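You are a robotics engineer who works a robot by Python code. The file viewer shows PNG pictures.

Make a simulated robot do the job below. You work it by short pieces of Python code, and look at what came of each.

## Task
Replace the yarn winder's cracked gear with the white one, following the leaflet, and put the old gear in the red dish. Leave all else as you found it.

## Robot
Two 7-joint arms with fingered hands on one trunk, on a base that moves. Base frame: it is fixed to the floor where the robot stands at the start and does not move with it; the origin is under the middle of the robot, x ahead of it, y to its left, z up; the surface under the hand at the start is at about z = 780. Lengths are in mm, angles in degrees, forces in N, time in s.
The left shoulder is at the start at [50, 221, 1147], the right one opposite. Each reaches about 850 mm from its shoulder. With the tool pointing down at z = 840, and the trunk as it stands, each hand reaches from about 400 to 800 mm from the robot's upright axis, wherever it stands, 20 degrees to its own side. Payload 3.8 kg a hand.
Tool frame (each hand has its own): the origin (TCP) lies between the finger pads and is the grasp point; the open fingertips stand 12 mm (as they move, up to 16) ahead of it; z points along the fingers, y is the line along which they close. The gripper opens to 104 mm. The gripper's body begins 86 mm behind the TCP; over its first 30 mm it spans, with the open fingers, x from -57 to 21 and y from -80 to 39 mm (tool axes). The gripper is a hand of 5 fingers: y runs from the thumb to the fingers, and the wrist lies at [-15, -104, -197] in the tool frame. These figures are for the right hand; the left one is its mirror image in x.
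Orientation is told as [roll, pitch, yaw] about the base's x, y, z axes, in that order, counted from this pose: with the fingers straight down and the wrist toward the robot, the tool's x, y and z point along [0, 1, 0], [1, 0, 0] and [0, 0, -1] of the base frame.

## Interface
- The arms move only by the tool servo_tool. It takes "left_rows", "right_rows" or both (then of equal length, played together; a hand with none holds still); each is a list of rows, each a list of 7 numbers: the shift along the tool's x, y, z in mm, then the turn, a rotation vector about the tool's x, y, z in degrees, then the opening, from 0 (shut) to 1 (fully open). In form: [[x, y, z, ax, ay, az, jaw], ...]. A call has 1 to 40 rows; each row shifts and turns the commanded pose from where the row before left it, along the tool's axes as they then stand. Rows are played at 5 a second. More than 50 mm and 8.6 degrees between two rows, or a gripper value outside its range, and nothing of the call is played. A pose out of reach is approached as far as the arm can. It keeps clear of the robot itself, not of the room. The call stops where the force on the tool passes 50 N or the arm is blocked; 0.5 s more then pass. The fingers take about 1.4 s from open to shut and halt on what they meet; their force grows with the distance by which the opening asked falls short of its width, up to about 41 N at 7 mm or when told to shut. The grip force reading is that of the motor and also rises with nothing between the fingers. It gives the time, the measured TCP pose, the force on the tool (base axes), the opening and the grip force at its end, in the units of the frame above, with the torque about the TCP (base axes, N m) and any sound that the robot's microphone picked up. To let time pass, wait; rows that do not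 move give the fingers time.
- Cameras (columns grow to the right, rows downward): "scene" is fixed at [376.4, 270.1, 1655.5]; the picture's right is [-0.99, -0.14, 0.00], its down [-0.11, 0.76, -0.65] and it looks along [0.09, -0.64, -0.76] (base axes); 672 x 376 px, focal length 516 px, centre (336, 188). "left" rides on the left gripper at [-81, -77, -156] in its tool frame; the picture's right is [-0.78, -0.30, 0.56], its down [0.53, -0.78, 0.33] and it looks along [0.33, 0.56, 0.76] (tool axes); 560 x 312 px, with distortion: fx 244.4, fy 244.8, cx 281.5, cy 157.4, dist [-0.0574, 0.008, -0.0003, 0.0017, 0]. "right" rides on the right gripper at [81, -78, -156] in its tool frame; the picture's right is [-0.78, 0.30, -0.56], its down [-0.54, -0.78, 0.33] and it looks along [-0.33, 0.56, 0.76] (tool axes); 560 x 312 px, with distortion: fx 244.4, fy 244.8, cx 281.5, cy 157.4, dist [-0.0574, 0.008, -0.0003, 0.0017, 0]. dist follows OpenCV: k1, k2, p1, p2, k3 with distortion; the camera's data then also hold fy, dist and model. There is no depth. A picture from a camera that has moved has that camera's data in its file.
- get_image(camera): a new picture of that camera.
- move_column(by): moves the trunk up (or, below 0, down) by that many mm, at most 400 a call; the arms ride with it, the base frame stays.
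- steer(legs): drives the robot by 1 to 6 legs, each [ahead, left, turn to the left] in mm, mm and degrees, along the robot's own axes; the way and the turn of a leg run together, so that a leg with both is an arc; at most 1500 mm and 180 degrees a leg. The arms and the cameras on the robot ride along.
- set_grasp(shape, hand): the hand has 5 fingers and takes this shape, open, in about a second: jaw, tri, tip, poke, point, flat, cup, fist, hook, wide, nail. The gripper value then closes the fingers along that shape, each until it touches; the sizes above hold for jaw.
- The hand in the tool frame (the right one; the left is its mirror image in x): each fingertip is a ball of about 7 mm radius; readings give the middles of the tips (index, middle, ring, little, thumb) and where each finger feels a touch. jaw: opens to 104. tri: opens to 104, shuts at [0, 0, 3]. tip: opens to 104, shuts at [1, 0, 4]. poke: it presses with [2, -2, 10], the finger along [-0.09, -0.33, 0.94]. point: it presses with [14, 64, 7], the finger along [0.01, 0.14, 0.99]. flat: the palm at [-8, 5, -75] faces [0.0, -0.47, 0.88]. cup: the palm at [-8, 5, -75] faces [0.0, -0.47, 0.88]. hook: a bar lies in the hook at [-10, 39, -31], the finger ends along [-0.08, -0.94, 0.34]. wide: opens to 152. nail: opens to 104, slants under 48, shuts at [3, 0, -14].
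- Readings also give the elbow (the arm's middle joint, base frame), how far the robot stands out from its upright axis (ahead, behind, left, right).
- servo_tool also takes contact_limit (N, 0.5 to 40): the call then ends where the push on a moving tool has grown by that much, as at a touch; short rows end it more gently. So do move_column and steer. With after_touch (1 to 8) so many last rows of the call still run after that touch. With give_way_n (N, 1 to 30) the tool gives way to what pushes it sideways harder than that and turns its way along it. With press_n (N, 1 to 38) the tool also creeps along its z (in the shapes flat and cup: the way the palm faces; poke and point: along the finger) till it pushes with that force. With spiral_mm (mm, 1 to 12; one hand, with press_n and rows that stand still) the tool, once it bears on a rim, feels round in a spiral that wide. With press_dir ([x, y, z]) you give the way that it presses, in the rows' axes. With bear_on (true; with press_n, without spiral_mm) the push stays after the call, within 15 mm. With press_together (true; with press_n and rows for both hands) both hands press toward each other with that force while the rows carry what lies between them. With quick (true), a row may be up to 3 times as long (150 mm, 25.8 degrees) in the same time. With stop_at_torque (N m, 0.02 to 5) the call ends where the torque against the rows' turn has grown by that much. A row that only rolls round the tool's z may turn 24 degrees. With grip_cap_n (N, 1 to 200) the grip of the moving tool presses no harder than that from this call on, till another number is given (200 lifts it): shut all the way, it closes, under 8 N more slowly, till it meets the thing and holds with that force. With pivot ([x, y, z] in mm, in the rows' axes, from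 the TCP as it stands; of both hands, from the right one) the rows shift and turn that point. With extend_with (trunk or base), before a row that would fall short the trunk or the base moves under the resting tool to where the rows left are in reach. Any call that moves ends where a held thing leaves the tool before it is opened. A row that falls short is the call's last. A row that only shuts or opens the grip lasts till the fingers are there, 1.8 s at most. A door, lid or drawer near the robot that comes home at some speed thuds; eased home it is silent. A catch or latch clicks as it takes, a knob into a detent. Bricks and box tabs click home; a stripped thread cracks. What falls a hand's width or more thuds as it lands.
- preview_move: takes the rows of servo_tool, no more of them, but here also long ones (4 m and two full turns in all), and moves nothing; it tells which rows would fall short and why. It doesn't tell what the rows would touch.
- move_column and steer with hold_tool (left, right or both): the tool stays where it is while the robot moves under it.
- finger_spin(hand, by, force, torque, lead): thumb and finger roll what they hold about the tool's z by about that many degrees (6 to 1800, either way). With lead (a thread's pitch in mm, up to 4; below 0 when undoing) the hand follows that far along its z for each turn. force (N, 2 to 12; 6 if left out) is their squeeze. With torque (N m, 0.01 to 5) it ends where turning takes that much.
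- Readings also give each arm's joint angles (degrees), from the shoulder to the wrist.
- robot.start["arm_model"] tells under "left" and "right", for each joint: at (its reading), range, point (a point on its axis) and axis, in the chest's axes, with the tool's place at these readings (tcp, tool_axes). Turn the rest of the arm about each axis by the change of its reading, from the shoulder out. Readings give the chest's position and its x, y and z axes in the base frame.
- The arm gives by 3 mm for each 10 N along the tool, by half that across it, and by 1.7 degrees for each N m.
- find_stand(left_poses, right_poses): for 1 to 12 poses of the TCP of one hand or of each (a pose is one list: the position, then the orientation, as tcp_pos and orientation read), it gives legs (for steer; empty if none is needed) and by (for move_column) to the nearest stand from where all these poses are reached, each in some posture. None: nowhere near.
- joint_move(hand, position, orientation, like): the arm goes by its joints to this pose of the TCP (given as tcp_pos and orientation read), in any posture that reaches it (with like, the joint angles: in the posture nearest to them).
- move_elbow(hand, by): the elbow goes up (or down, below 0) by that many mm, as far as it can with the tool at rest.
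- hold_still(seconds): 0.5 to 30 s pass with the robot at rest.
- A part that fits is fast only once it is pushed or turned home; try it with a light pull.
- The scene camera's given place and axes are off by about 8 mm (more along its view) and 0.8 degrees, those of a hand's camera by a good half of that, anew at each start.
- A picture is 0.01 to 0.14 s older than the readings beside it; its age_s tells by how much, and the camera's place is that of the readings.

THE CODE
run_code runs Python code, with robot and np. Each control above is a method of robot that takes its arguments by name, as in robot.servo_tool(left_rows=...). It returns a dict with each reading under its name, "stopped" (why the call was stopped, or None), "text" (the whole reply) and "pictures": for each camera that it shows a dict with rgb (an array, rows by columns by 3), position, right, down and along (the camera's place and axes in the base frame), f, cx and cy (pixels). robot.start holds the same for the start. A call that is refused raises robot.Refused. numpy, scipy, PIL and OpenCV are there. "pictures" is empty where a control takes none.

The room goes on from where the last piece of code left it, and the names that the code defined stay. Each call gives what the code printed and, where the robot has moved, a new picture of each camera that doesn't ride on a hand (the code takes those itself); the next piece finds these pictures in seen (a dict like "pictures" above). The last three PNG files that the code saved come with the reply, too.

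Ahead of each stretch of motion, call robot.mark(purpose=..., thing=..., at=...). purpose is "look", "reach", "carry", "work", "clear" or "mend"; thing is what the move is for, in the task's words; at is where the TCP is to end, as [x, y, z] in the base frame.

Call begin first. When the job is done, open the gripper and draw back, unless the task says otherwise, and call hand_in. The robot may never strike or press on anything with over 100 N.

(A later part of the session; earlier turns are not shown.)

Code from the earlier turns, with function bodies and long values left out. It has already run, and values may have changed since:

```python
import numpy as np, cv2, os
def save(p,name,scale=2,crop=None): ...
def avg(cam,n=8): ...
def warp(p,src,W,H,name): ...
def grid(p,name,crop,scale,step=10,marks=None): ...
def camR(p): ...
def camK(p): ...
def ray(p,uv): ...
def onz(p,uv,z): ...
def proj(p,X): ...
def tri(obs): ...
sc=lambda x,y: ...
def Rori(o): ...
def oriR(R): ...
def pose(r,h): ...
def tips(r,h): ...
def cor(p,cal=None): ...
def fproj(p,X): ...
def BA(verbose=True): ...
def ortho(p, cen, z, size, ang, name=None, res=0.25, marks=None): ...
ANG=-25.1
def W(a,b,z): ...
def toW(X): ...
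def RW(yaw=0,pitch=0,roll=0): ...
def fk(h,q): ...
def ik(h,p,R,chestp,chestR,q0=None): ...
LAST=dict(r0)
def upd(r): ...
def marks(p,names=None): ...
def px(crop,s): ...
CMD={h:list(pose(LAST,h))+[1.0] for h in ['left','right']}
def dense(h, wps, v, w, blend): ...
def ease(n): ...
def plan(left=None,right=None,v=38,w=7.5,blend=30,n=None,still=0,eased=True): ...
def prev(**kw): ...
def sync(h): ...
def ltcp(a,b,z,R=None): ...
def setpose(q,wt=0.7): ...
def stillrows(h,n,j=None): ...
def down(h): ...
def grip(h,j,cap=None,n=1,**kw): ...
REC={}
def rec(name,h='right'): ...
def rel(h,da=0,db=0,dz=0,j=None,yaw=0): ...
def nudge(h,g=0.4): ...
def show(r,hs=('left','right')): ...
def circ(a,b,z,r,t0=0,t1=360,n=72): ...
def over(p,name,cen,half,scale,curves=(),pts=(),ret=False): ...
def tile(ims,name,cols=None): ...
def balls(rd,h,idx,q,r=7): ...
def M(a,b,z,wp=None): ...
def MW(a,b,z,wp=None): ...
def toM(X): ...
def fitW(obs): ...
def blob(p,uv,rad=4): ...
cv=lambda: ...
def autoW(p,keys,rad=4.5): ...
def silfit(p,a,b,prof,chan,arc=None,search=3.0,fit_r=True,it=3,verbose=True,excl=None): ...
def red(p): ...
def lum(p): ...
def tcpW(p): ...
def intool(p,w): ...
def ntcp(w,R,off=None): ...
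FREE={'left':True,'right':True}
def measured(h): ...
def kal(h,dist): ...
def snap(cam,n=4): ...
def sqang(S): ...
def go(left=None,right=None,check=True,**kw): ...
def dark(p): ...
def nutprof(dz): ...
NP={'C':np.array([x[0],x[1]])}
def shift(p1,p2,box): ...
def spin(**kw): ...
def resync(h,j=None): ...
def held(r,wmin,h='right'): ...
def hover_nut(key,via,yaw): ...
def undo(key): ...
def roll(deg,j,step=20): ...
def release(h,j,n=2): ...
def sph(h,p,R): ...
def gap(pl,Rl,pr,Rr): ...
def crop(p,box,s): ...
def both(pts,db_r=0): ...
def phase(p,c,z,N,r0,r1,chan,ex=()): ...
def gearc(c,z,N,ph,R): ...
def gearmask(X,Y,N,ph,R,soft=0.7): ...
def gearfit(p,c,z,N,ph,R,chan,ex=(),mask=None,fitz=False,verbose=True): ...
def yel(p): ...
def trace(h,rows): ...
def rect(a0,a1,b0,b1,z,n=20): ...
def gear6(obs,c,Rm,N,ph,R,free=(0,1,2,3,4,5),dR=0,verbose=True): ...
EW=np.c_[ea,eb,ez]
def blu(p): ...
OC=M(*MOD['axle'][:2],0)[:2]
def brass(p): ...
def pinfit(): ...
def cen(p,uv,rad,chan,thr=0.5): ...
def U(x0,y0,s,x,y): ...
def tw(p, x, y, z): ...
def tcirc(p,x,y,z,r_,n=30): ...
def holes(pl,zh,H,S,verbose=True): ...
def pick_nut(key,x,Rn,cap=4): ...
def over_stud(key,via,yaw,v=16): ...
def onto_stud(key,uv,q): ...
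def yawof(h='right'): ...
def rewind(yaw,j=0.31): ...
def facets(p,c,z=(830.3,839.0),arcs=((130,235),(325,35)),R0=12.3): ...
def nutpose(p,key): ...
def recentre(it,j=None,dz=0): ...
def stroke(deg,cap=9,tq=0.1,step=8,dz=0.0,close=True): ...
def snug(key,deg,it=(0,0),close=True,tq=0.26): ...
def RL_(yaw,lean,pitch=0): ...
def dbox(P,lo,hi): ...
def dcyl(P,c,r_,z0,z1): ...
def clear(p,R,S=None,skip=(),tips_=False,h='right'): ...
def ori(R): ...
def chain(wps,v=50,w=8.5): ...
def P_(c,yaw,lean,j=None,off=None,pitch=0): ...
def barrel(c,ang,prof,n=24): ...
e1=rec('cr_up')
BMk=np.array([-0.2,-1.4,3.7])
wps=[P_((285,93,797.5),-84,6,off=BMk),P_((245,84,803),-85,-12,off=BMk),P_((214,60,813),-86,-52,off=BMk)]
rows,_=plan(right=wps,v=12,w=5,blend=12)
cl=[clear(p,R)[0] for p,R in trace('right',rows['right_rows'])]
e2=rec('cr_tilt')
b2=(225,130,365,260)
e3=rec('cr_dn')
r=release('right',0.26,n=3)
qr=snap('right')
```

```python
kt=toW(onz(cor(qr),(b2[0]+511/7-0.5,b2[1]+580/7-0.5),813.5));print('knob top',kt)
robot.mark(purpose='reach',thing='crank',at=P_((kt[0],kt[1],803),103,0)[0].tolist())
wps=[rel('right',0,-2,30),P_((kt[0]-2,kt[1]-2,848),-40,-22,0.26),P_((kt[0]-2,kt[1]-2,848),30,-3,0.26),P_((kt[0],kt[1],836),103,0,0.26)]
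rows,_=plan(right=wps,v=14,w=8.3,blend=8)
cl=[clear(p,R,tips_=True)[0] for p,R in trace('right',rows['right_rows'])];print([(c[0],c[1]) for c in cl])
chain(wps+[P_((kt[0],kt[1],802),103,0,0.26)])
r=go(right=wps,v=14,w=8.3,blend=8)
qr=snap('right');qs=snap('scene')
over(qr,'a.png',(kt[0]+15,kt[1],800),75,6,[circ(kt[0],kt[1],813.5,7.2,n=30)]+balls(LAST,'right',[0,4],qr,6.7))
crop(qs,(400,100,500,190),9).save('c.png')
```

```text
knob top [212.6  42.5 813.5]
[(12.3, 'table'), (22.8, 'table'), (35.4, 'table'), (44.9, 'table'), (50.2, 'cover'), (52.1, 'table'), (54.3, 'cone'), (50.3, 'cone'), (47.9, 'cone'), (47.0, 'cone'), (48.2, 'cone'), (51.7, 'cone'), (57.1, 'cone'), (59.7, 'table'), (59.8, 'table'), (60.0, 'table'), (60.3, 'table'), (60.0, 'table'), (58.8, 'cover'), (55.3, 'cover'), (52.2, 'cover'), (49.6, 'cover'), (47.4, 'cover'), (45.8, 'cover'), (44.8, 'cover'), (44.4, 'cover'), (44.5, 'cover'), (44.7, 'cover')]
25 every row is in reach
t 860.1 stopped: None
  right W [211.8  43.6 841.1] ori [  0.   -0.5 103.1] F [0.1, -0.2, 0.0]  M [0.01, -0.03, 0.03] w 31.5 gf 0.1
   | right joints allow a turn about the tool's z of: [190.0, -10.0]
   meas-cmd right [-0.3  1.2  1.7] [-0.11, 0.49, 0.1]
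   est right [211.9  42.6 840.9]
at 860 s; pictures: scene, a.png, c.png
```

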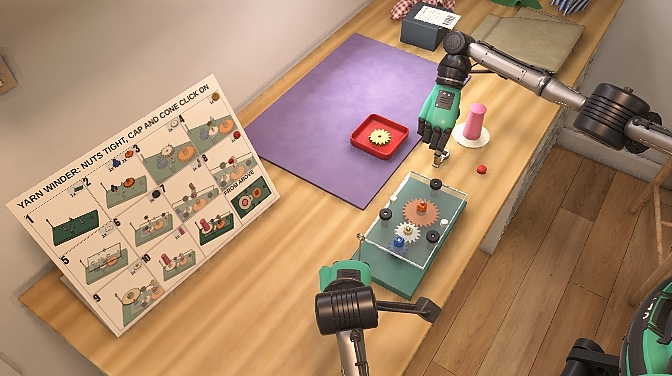

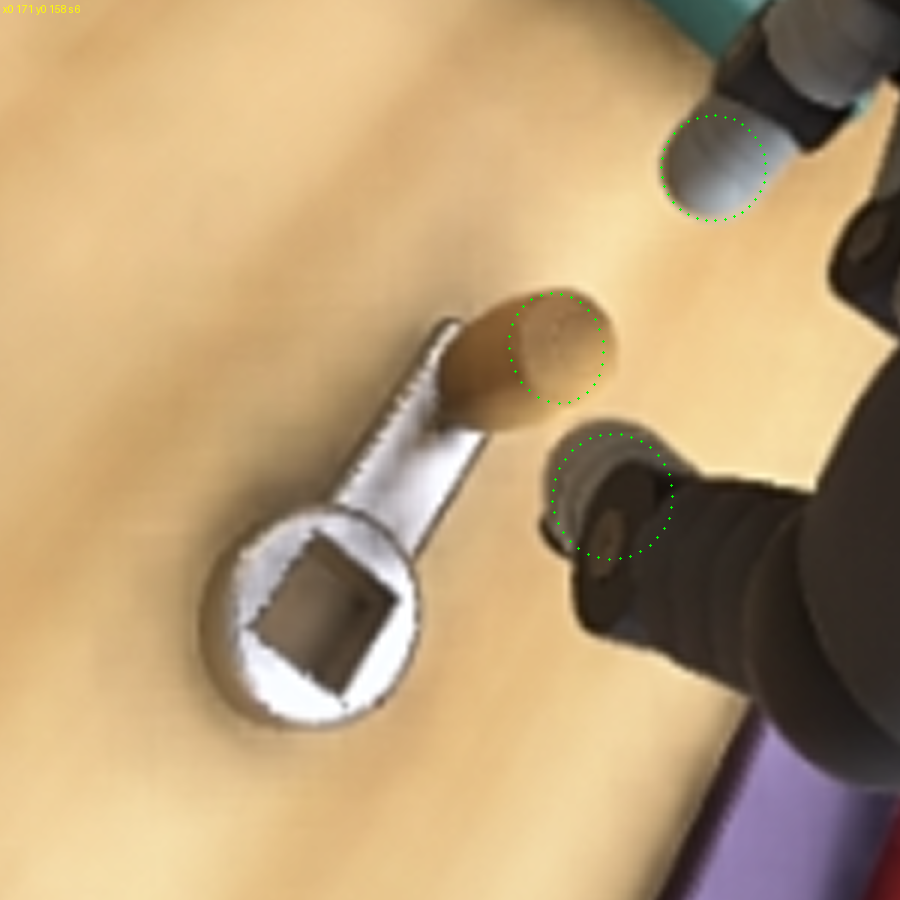

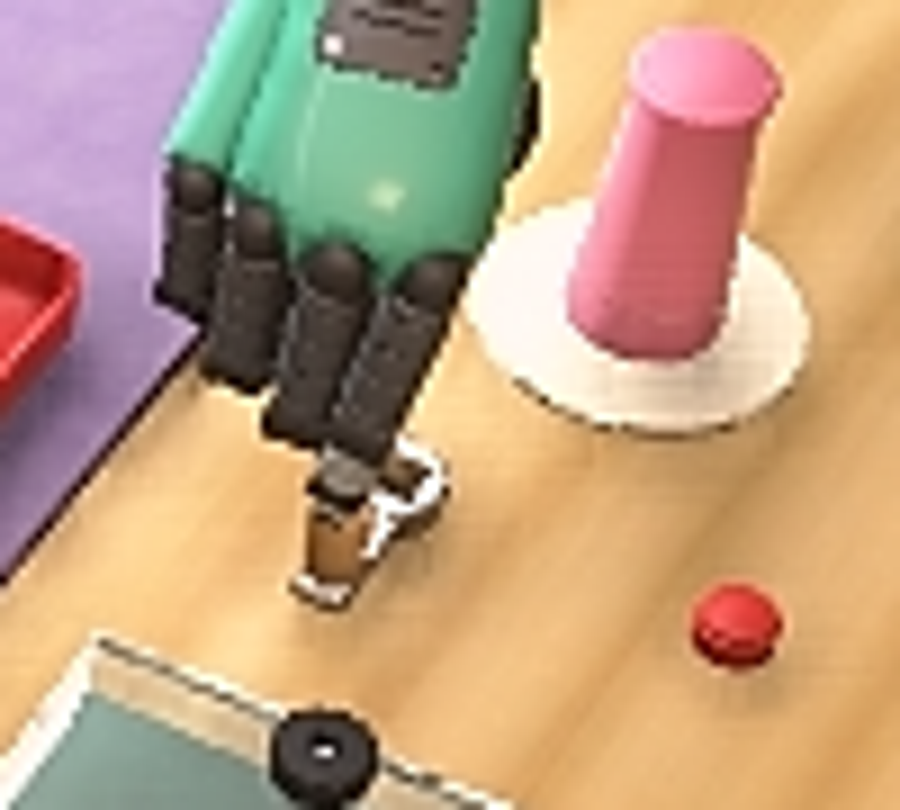

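```python
f=lambda x,y:U(171,158,6,x,y);q=cor(qr)
for zt in (788.5,789.5,790.5):
    S=[onz(q,f(*u),zt) for u in [(318,528),(401,600),(343,702),(245,627)]]
    print(zt,'hole',toW(np.mean(S,0)),sqang(S))
HUBT=toW(np.mean([onz(q,f(*u),789.5) for u in [(318,528),(401,600),(343,702),(245,627)]],0))
for z in (812,813.5,815,816.5):
    k=toW(onz(q,f(568,344),z));d=k[:2]-HUBT[:2];print(z,k,np.linalg.norm(d),np.degrees(np.arctan2(d[1],d[0])))
print('arm edges',[toW(onz(q,f(*u),785.5)) for u in [(335,497),(443,322),(415,555),(487,436)]])
def sq(c,ang,z,s=14.4,n=8):
    P=[np.array([c[0],c[1]])+s/np.sqrt(2)*np.array([np.cos(np.radians(ang+45+90*i)),np.sin(np.radians(ang+45+90*i))]) for i in range(5)]
    return np.array([W(*(P[i]+(P[i+1]-P[i])*t),z) for i in range(4) for t in np.linspace(0,1,n)])
```

```text
788.5 hole [250.8  44.7 788.5] (np.float64(0.5970929104669124), array([15.3, 14.6, 16.6, 15.2]))
789.5 hole [251.1  44.4 789.5] (np.float64(0.5970929104669561), array([15.2, 14.5, 16.5, 15.1]))
790.5 hole [251.3  44.1 790.5] (np.float64(0.5970929104667729), array([15.2, 14.4, 16.4, 15. ]))
812 [210.4  44.  812. ] 40.65031614514168 -179.46670834255545
813.5 [211.2  43.5 813.5] 39.91941858055131 -178.68165663862152
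815 [211.9  42.9 815. ] 39.19629405151569 -177.86748080413008
816.5 [212.6  42.4 816.5] 38.48138076252995 -177.02287729519165
arm edges [array([237.9,  37.2, 785.5]), array([208.4,  35.2, 785.5]), array([236.9,  51.4, 785.5]), array([217.1,  50.7, 785.5])]
at 860 s; pictures: none, as the robot has not moved
```

```python
KT=np.array([211.4,43.3]);p,R,_=P_((*KT,803.0),103,0)
r=go(right=[(p+[0,0,20],R,0.25),(p,R,0.25)],v=8,blend=5,contact_limit=3)
qr=snap('right')
over(qr,'a.png',(KT[0]+15,KT[1],797),70,6.5,[circ(*KT,814,7.2,n=30),circ(*KT,802,8.5,n=30),sq(HUBT,1.2,789.5,15)]+balls(LAST,'right',[0,4],qr,6.7))
print(intool(qr,(*KT,803)),LAST['right_fingertips'])
```

```text
t 862.1 stopped: None
  right W [211.1  42.8 805. ] ori [ -0.1   0.2 103. ] F [-0.7, 0.1, -0.1]  M [0.04, -0.02, -0.01] w 28.4 gf 0.2
   | right joints allow a turn about the tool's z of: [200.0, 0.0]
   meas-cmd right [ 0.2 -0.4 -1.4] [0.14, -0.17, 0.0]
   est right [211.1  42.9 805.6]
[-0.3 -0.3  2.6] [[0.1, 19.8, 3.6], [-8.0, -3.8, -46.5], [-25.4, -7.1, -55.6], [-35.9, -8.4, -61.2], [0.6, -20.8, 3.1]]
at 862 s; pictures: scene, a.png
```

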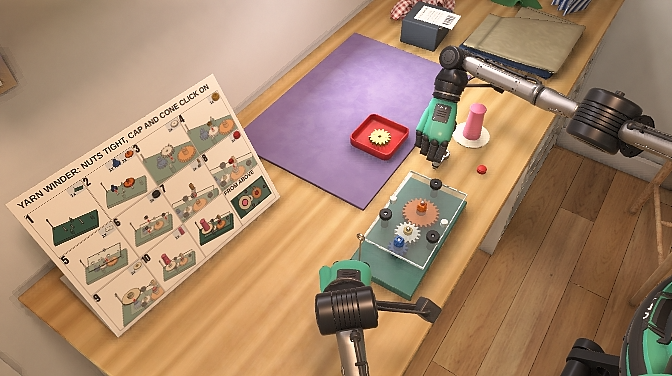

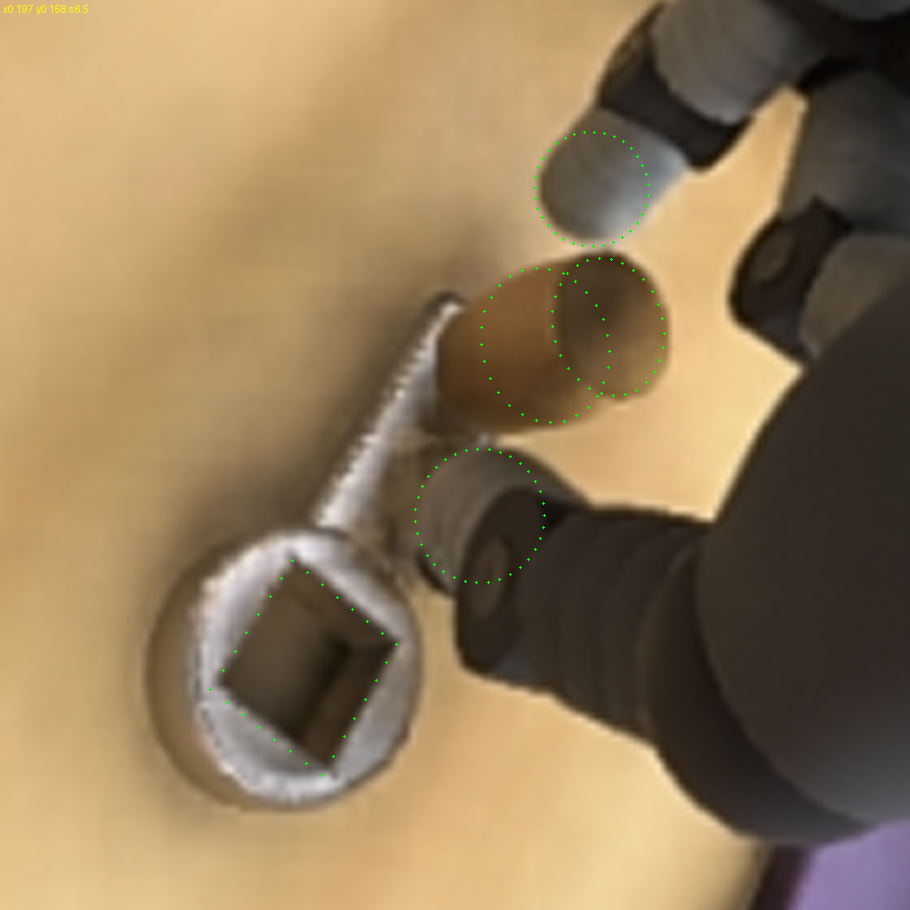

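```python
r=grip('right',0.0,cap=5,n=2)
e0=rec('cr2_t')
robot.mark(purpose='carry',thing='crank',at=W(51,39,854).tolist())
r=go(right=[rel('right',0,0,12)],v=5);
e1=rec('cr2_up');print(r['right_fingertips'][0],r['right_fingertips'][4])
b3=(212,170,312,290)
tile([crop(e0['pic'],b3,7),crop(e1['pic'],b3,7)],'a.png')
```

```text
t 863.8 stopped: None
  right W [211.   42.8 805.1] ori [ -0.1   0.2 103. ] F [-0.6, 0.3, 0.4] [0.06, -0.28, -0.18] M [-0.01, -0.01, -0.05] w 13.9 gf 5.0
   | right_touch: [[0.8, 7.7, 2.7], -, -, -, [0.2, -9.2, 2.6]]
   | right joints allow a turn about the tool's z of: [200.0, 0.0]
   tips [[0.4, 13.3, 4.3], [-9.3, -3.0, -53.2], [-24.3, -7.0, -62.9], [-36.2, -8.7, -67.7], [0.6, -14.9, 3.1]]
t 865.1 stopped: None
  right W [210.7  42.2 818. ] ori [ -0.2   0.2 103. ] F [-0.2, 0.5, 0.2]  M [-0.01, 0.03, 0.01] w 14.0 gf 5.0
   | right_touch: [[0.6, 7.7, 3.0], -, -, -, [0.5, -8.6, 2.6]]
   | right joints allow a turn about the tool's z of: [200.0, 0.0]
   meas-cmd right [-0.4 -0.7  0.4] [0.17, -0.06, 0.04]
   est right [211.1  42.6 817.6]
[0.4, 13.3, 4.3] [0.6, -14.9, 3.1]
at 865 s; pictures: scene, a.png
```

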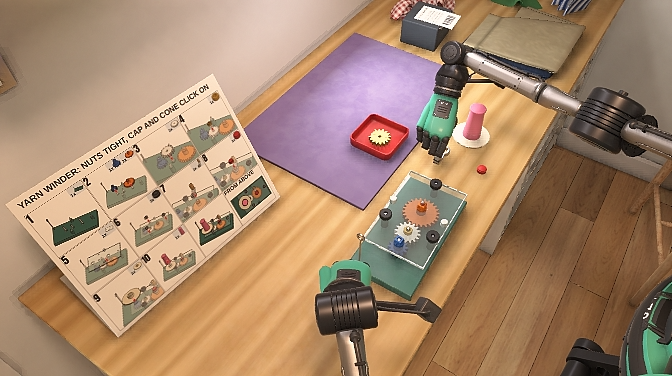

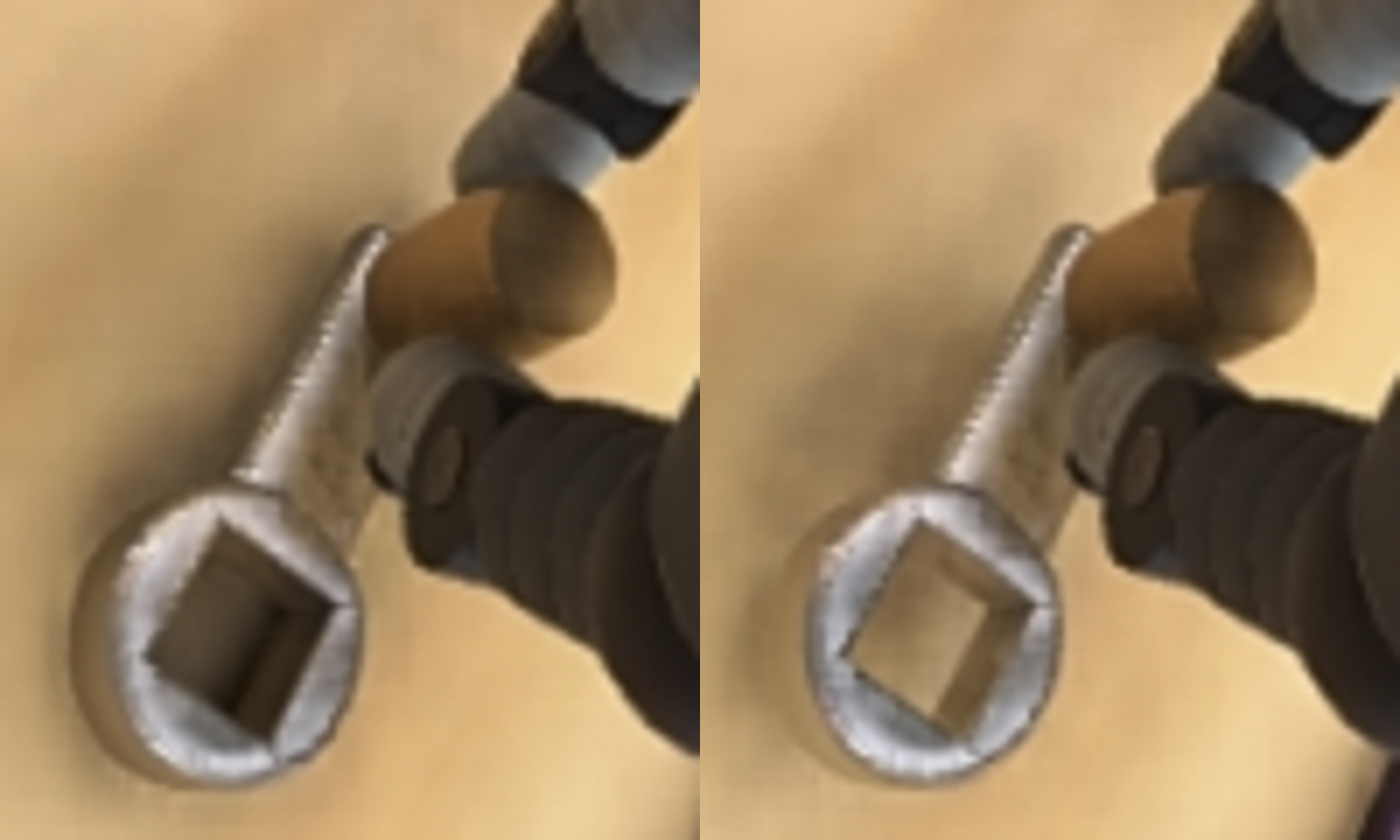

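```python
f=px(b3,7);q=cor(e0['pic']);t,Rt=tcpW(e0['pic'])
S=[onz(q,f(*u),789.5) for u in [(218,510),(340,606),(272,752),(146,657)]]
HT=Rt.T@(np.mean(S,0)-t);hang=sqang(S);print('hub top in tool',HT,hang)
HANG=hang[0]-103   # square angle minus tool yaw
Rc=RW(6)
def hubat(c,R): return W(*c)-R@HT
wps=[(W(205,42,862),RW(88),None),(W(150,40,882),RW(45),None),(hubat((OC[0]+30,OC[1],863),Rc),Rc,None)]
r=go(right=wps,v=14,w=5,blend=16)
e2=rec('cr2_near');qr=e2['pic'];print(r['right_fingertips'][0],r['right_fingertips'][4])
tile([crop(e1['pic'],b3,7),crop(qr,b3,7)],'a.png')
over(qr,'b.png',(OC[0],OC[1],836),36,12,[sq(OC,-5.5,838,14),circ(*OC,846,3,n=16)])
```

```text
hub top in tool [  5.7 -38.2  16.2] (np.float64(4.508721072453572), array([16.3, 14.9, 15.8, 14.9]))
t 870.0 stopped: None
  right W [ 78.5  39.7 878. ] ori [0.  0.1 5.9] F [-1.0, -0.1, -0.7]  M [-0.02, 0.0, 0.01] w 14.6 gf 4.8
   | right_touch: [[1.3, 8.5, 2.8], -, -, -, [0.3, -9.3, 2.5]]
   | right joints allow a turn about the tool's z of: [160.0, -140.0]
   meas-cmd right [-0.8  1.1 -1.2] [-0.1, -0.01, -0.1]
   est right [ 78.5  39.6 878.2]
[0.4, 13.3, 4.3] [1.1, -14.3, 2.6]
at 870 s; pictures: scene, a.png, b.png
```

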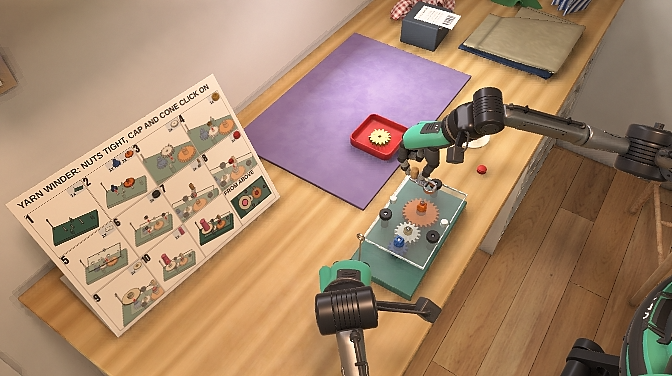

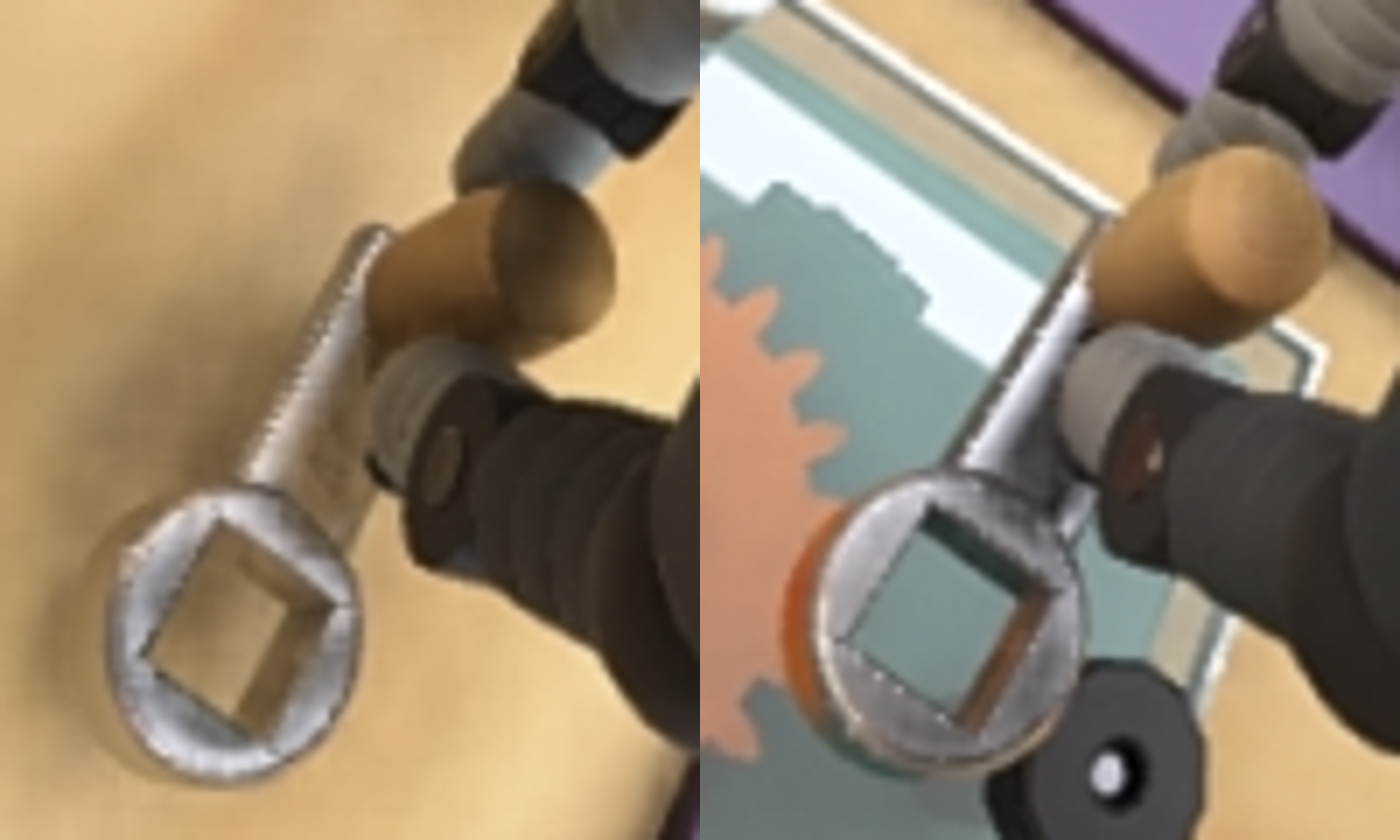

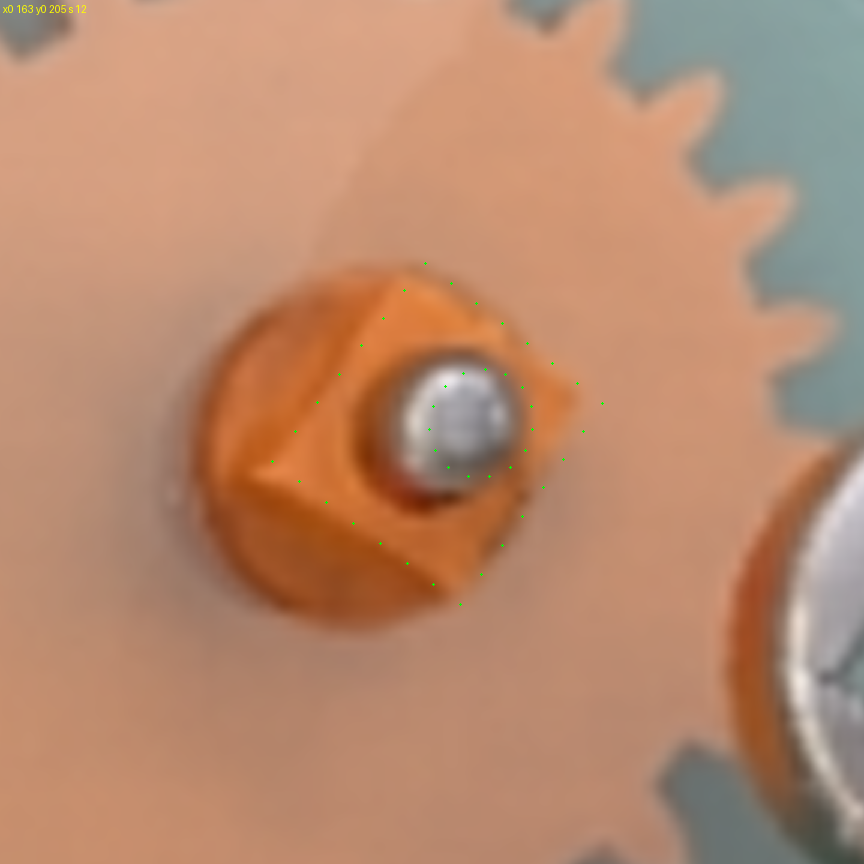

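```python
q=cor(qr);t,Rt=tcpW(qr)
f2=lambda x,y:U(163,205,12,x,y)
for z in (837,838):
    S=[onz(q,f2(*u),z) for u in [(403,270),(582,400),(452,597),(248,472)]];print('orange',z,toW(np.mean(S,0)),sqang(S))
OS=toW(np.mean(S,0));oang=sqang(S)[0]
print('axle',[toW(onz(q,f2(463,415),z)) for z in (843,844.5,846)])
gO=gearfit(qr,OS[:2],811,24,-0.7,39,red(qr),ex=[(-60,40)])
gO=gearfit(qr,OS[:2],811,24,3,39,red(qr),ex=[(-60,40)],fitz=True)
f=px(b3,7);zt=(t+Rt@HT)[2]
S=[onz(q,f(x-700,y),zt) for x,y in [(926,502),(1064,590),(976,738),(835,641)]];print('hub',toW(np.mean(S,0)),sqang(S),Rt.T@(np.mean(S,0)-t))
k1=onz(q,f(560,225),zt+24.5);print('knob top',toW(k1),Rt.T@(k1-t),np.degrees(np.arctan2(*(toW(k1)-toW(np.mean(S,0)))[1::-1])),np.linalg.norm((k1-np.mean(S,0))[:2]))
q0=cor(e0['pic']);t0,R0=tcpW(e0['pic']);k0=onz(q0,f(553,258),814);print('before',R0.T@(k0-t0),np.linalg.norm((R0.T@(k0-t0)-HT)[:2]))
over(qr,'a.png',(OC[0]+30,OC[1],863),26,17)
```

```text
orange 837 [ 46.8  -0.4 837. ] (np.float64(-2.931140909545995), array([13.7, 13.4, 14.2, 14.2]))
orange 838 [ 46.6  -0.5 838. ] (np.float64(-2.9311409095459697), array([13.7, 13.4, 14.2, 14.1]))
axle [array([ 47. ,   0.5, 843. ]), array([ 46.7,   0.3, 844.5]), array([ 46.4,  -0. , 846. ])]
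  gear right [46.57, -0.7, -0.98, 0.3] rms 0.29
  gear right [46.57, -0.7, 14.02, 0.31] rms 0.29
hub [ 76.8   2.4 862.1] (np.float64(-4.244565200661265), array([17.5, 16.4, 17.3, 15.4])) [  5.5 -36.8  16.2]
knob top [ 78.   43.6 886.6] [ 0.1  4.1 -8.4] 88.36247423083482 41.21657241780134
before [-0.2  0.6 -8.4] 39.18881913827096
at 870 s; pictures: a.png
```

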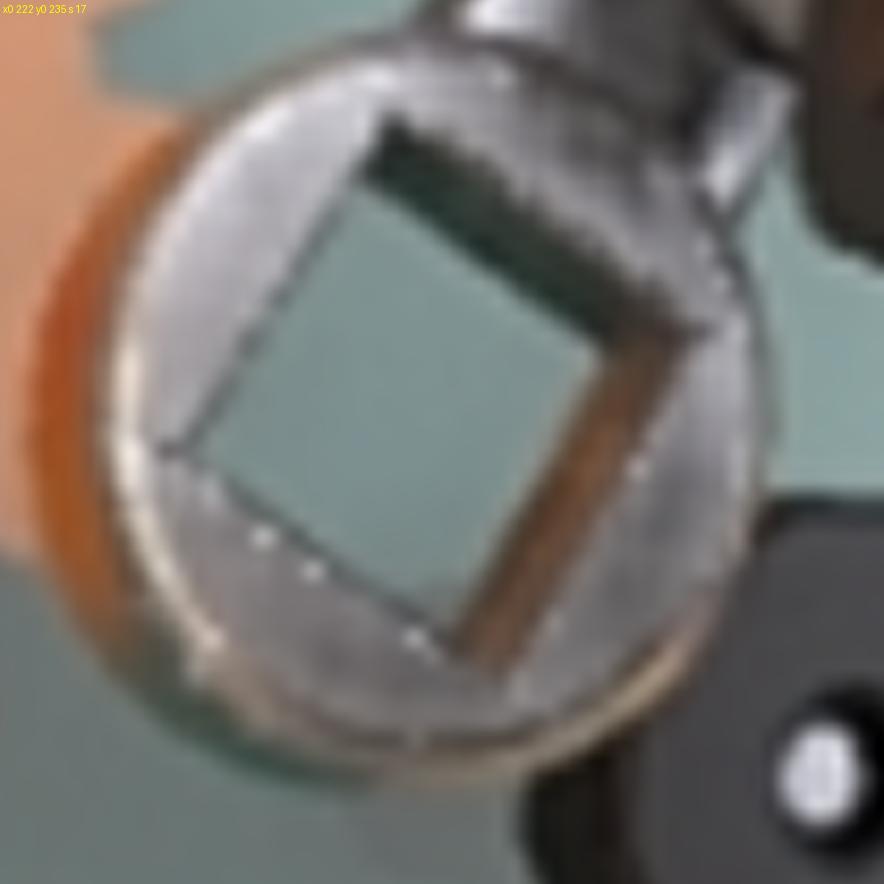

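```python
HT=np.array([7.1,-37.65,12.5]);Rc=RW(7.5,-4.5)
wps=[(hubat((OS[0]+1,OS[1],864),Rc),Rc,None),(hubat((OS[0],OS[1],858),Rc),Rc,None)]
r=go(right=wps,v=7,blend=4,quiet=True)
r=go(right=[(hubat((OS[0],OS[1],850),Rc),Rc,None)],v=3,contact_limit=1.8)
e3=rec('cr2_over');qr=e3['pic'];print(r['right_fingertips'][0],r['right_fingertips'][4])
tile([crop(e2['pic'],b3,7),crop(qr,b3,7)],'a.png')
over(qr,'b.png',(OS[0],OS[1],845),26,17,[sq(OS,-2.5,838,14),sq(OS,-2.5,850,15)])
```

```text
t 875.5 stopped: None
  right W [ 24.6  -7.5 861.8] ori [-2.3 -4.1 39.4] F [-0.4, 0.6, 0.0]  M [-0.01, 0.02, 0.04] w 12.5 gf 5.2
   | right_touch: [[1.4, 8.0, 4.0], -, -, -, [0.9, -9.6, 3.1]]
   | right joints allow a turn about the tool's z of: [90.0, -180.0]
   meas-cmd right [ 14.8 -16.   -1.8] [0.55, -2.29, 31.72]
   est right [  9.    9.5 863.6]
[0.4, 13.3, 4.3] [1.2, -14.1, 2.8]
at 876 s; pictures: scene, a.png, b.png
```

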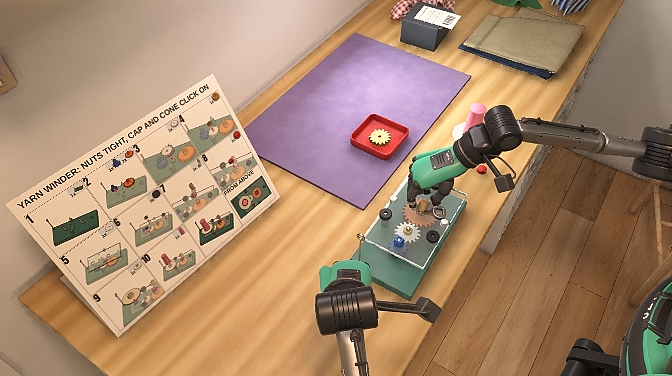

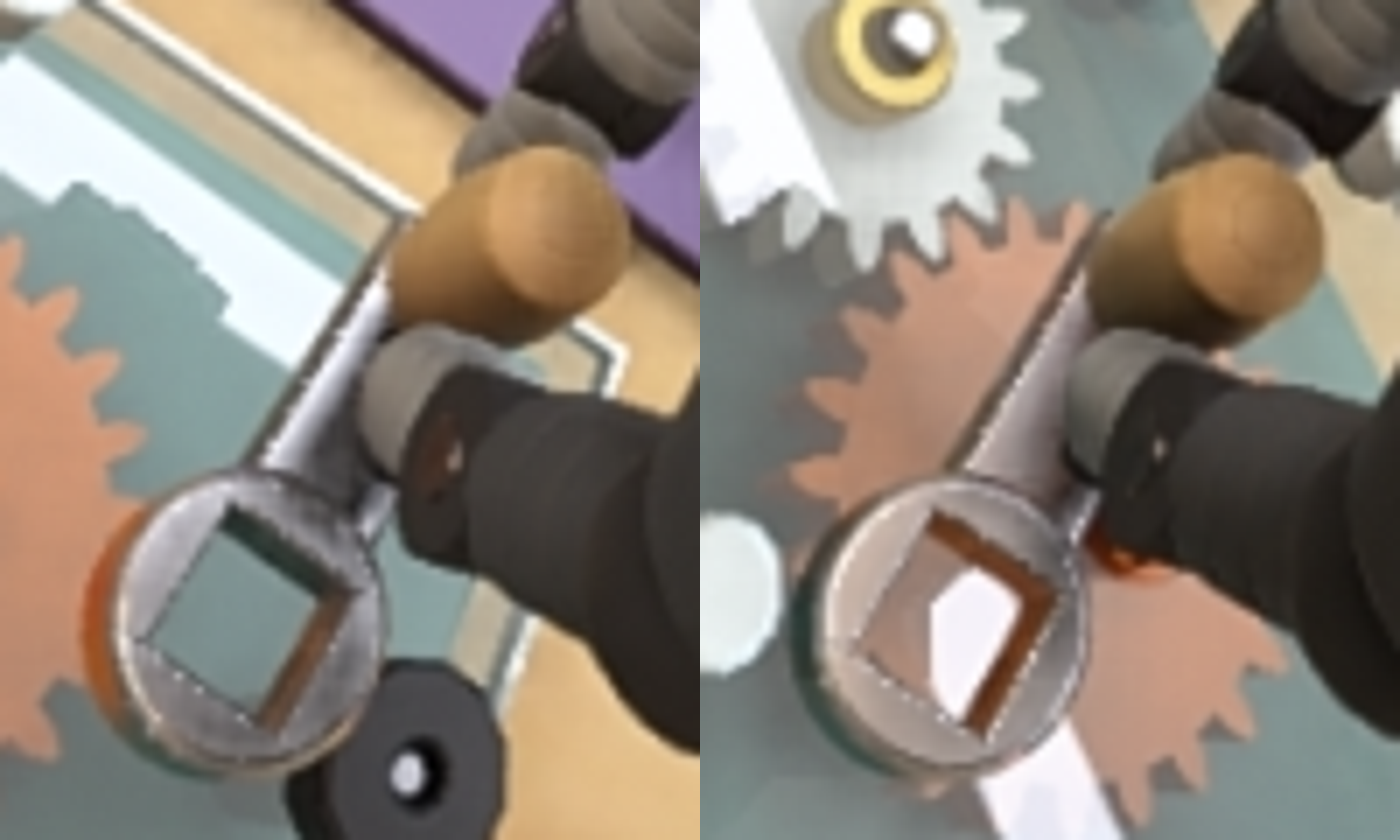

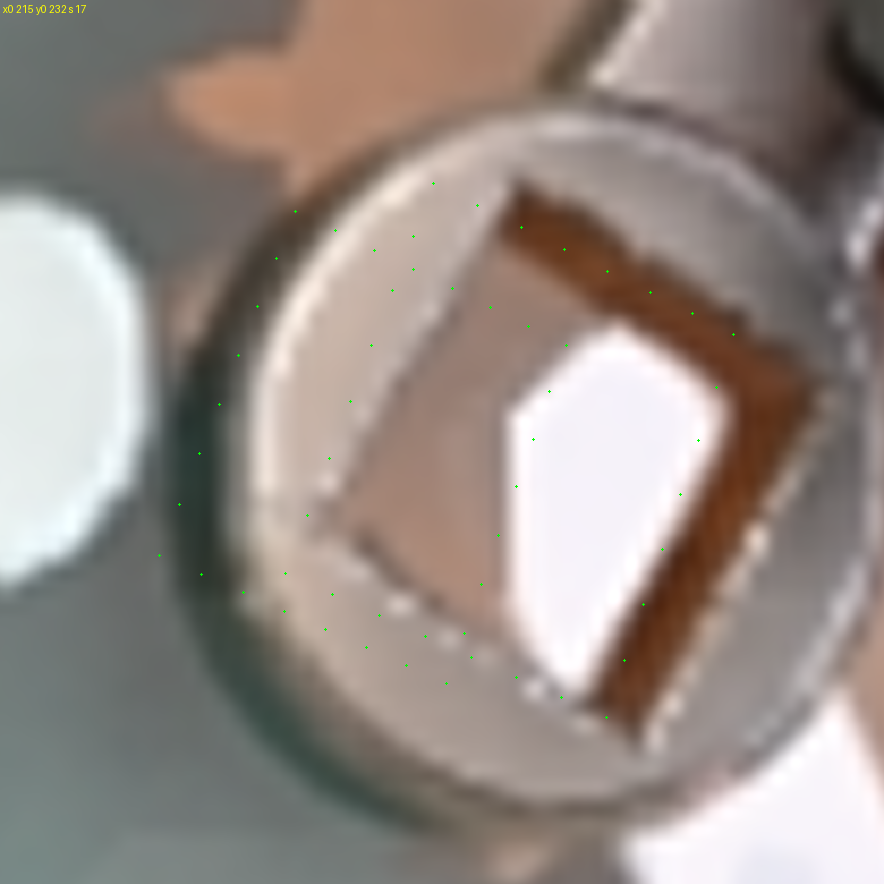

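```python
import types,builtins
used={}
def names(co):
    s=set(co.co_names)
    for c_ in co.co_consts:
        if isinstance(c_,types.CodeType): s|=names(c_)
    return s
for k,v in list(globals().items()):
    if isinstance(v,types.FunctionType) and v.__globals__ is globals():
        for n_ in names(v.__code__):
            if n_ in globals() and not callable(globals()[n_]) and not isinstance(globals()[n_],types.ModuleType): used.setdefault(n_,[]).append(k)
for k,v in used.items(): print(k,v[:6])
R0=np.array([[0,1,0],[1,0,0],[0,0,-1.]]).T
print(ori(RW(30)),pose(LAST,'right'))
print(LAST['text'])
```

```text
robot ['avg', 'prev', 'go', 'grip', 'measured', '_go']
R0 ['Rori', 'oriR']
CAL ['cor', 'BA']
c_ ['fproj', 'ortho', 'silfit', 'sph', 'gearfit', 'gear6']
x ['BA', 'ik', 'fitW', 'silfit', 'shift', 'gearfit']
ZPRI ['BA']
OBS ['BA', 'clear']
PTS ['BA', 'marks']
ea ['W', 'toW', 'rel', 'circ', 'silfit', '_go']
WO ['W', 'toW', 'circ', 'silfit', 'phase', 'gearfit']
eb ['W', 'toW', 'rel', 'circ', 'silfit', '_go']
ez ['W', 'rel', 'circ', 'balls', 'silfit', 'phase']
ANG ['RW', 'show', 'stroke']
AM ['fk', 'ik']
LAST ['upd', 'snap', 'sync', 'rec', 'nudge', 'measured']
MNT ['snap', 'setpose', 'tcpW']
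FREE ['snap', '_go2', 'spin', 'stroke', 'snug']
CMD ['snap', 'dense', 'plan', 'sync', 'stillrows', 'down']
RL ['ltcp']
TIPL ['ltcp']
REC ['rec', 'undo', 'pick_nut']
WP ['M', 'toM', 'fitW']
MOD ['fitW', 'autoW', 'hover_nut']
NM ['ntcp']
PV ['kal', '_go2', 'resync']
NUT ['nutprof', 'hover_nut', 'undo', 'nutpose']
NP ['hover_nut', 'undo', 'pick_nut', 'over_stud', 'onto_stud', 'nutpose']
TM ['hover_nut', 'undo']
HS ['sph', 'clear']
ql ['pinfit']
G0 ['pinfit']
EW ['pinfit']
qr ['pinfit']
NI ['pick_nut', 'over_stud', 'onto_stud']
bx ['snug']
TIPI ['clear']
BM ['P_']
HT ['hubat']
[0.  0.  4.9] (array([ 297.8, -389.1,  861.8]), array([[-0.2,  1. ,  0.1],
       [ 1. ,  0.2, -0. ],
       [-0. ,  0.1, -1. ]]))
time: 875.5
left_tcp_pos: [395.3, -124.4, 904.0]
left_orientation: [0.3, 0.0, -83.5]
left_ft_force: [-0.8, -0.5, -1.0]
left_moment: [-0.02, -0.01, 0.0]
left_gripper_width: 32.1
left_finger_force: 0.1
left_shape: tip
left_fingertips: [[-0.3, 22.1, 3.7], [8.1, -3.2, -47.5], [24.8, -7.2, -56.9], [35.5, -7.9, -61.3], [0.1, -22.8, 3.0]]
left_joint angles: [38.7, 52.4, -27.9, 118.3, 71.1, -74.7, -10.8]
left_elbow: [280.2, 267.8, 996.2]
right_tcp_pos: [297.8, -389.1, 861.8]
right_orientation: [-2.3, -4.1, 14.3]
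right_ft_force: [-0.4, 0.6, 0.0]
right_moment: [-0.01, 0.02, 0.04]
right_gripper_width: 12.5
right_finger_force: 5.2
right_shape: tip
right_fingertips: [[0.4, 13.3, 4.3], [-9.6, -2.8, -56.0], [-24.7, -5.7, -63.7], [-36.9, -5.8, -68.9], [1.2, -14.1, 2.8]]
right_touch: [[1.4, 8.0, 4.0], -, -, -, [0.9, -9.6, 3.1]]
right_joint angles: [42.5, 45.2, -39.6, 112.3, 54.6, -64.9, 0.8]
right_elbow: [-133.0, -487.4, 977.3]
right joints allow a turn about the tool's z of: [90.0, -180.0]
trunk travel left (down, up): [-224.0, 233.0]
robot x, y, heading: [-92.9, -31.8, -30.1]
stands out: [568.0, 380.0, 524.0, 494.0]
chest position: [-81.1, -36.4, 1150.8]
chest axes: [[0.8569, -0.4952, -0.143], [0.5004, 0.8658, -0.0001], [0.1238, -0.0715, 0.9897]]
at 876 s; pictures: none, as the robot has not moved
```

```python
R0_KEEP=R0.copy()
resync('right',0.0);FREE['right']=False;print(toW(CMD['right'][0]),ori(CMD['right'][1])-[0,0,ANG])
qr=snap('right');ql=snap('left')
t,Rt=tcpW(qr);print('hub top',toW(t+Rt@HT))
nutpose(qr,'B')
gear6([(qr,lum(qr),[(-60,60)])],W(-14,-2.6,811),EW,16,-3.2,27,free=(0,1,3))
over(qr,'a.png',(20,-20,835),110,4.3,[circ(*NP['B'],839.3,12.3),circ(31,-57,841,7,n=24),circ(-14,-2.6,824.6,4,n=16)])
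tile([crop(REC['nutB_up']['other'],(270,0,400,140),5),crop(ql,(270,0,400,140),5)],'b.png')
```

```text
[ 24.4  -7.9 861.8] [-2.2 -4.1 39.4]
hub top [ 42.5 -40.4 846.4]
  nut [-11.8 -54. ] in tool [ 58.3 -14.6] facets (np.float64(13.8), np.float64(0.17))
  gear6 W [-14.2  -1.9 811. ] phase -3.95 tilt(a,b) 0.00 0.00 rms 0.68
at 876 s; pictures: a.png, b.png
```

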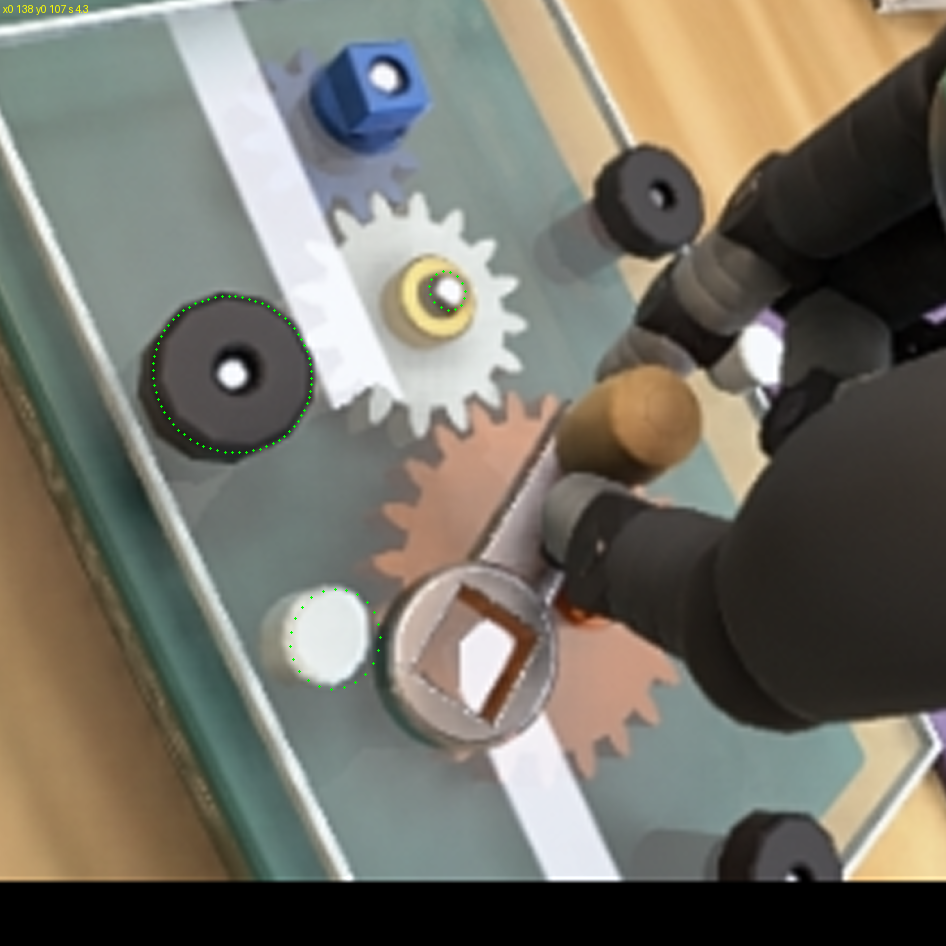

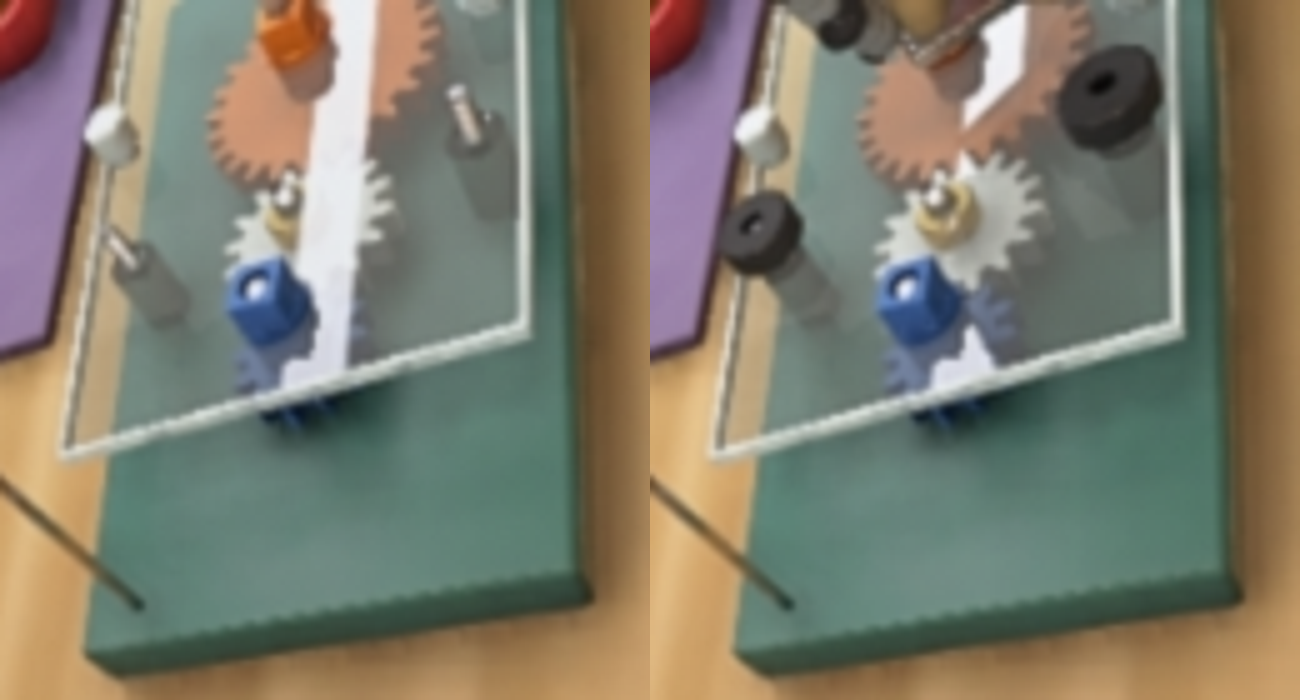

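```python
robot.mark(purpose='mend',thing='crank: back over the orange shaft',at=W(49,37,876).tolist())
HT=np.array([6.6,-37.8,13.2]);Rc=RW(7.5,-4.0)
wps=[rel('right',0,0,19),(hubat((OS[0],OS[1],864),Rc),Rc,None),(hubat((OS[0],OS[1],859),Rc),Rc,None)]
r=go(right=wps,v=9,w=5,blend=6)
e3=rec('cr2_over');qr=e3['pic'];print(r['right_fingertips'][0],r['right_fingertips'][4])
tile([crop(e2['pic'],b3,7),crop(qr,b3,7)],'a.png')
over(qr,'b.png',(OS[0],OS[1],852),28,16,[sq(OS,-2.5,838,14),sq(OS,-2.5,859,15)])
```

```text
t 878.0 stopped: None
  right W [ 49.8  37.7 875.1] ori [-0.4 -4.   7.5] F [0.0, 0.5, 0.0]  M [0.05, -0.02, -0.01] w 12.5 gf 5.2
   | right_touch: [[0.5, 8.5, 4.4], -, -, -, [0.1, -9.2, 2.8]]
   | right joints allow a turn about the tool's z of: [60.0, -190.0]
   meas-cmd right [1.4 0.9 0.3] [0.05, -0.4, -0.03]
   est right [ 49.7  37.3 874.9]
[0.4, 13.3, 4.3] [1.2, -14.1, 2.8]
at 878 s; pictures: scene, a.png, b.png
```

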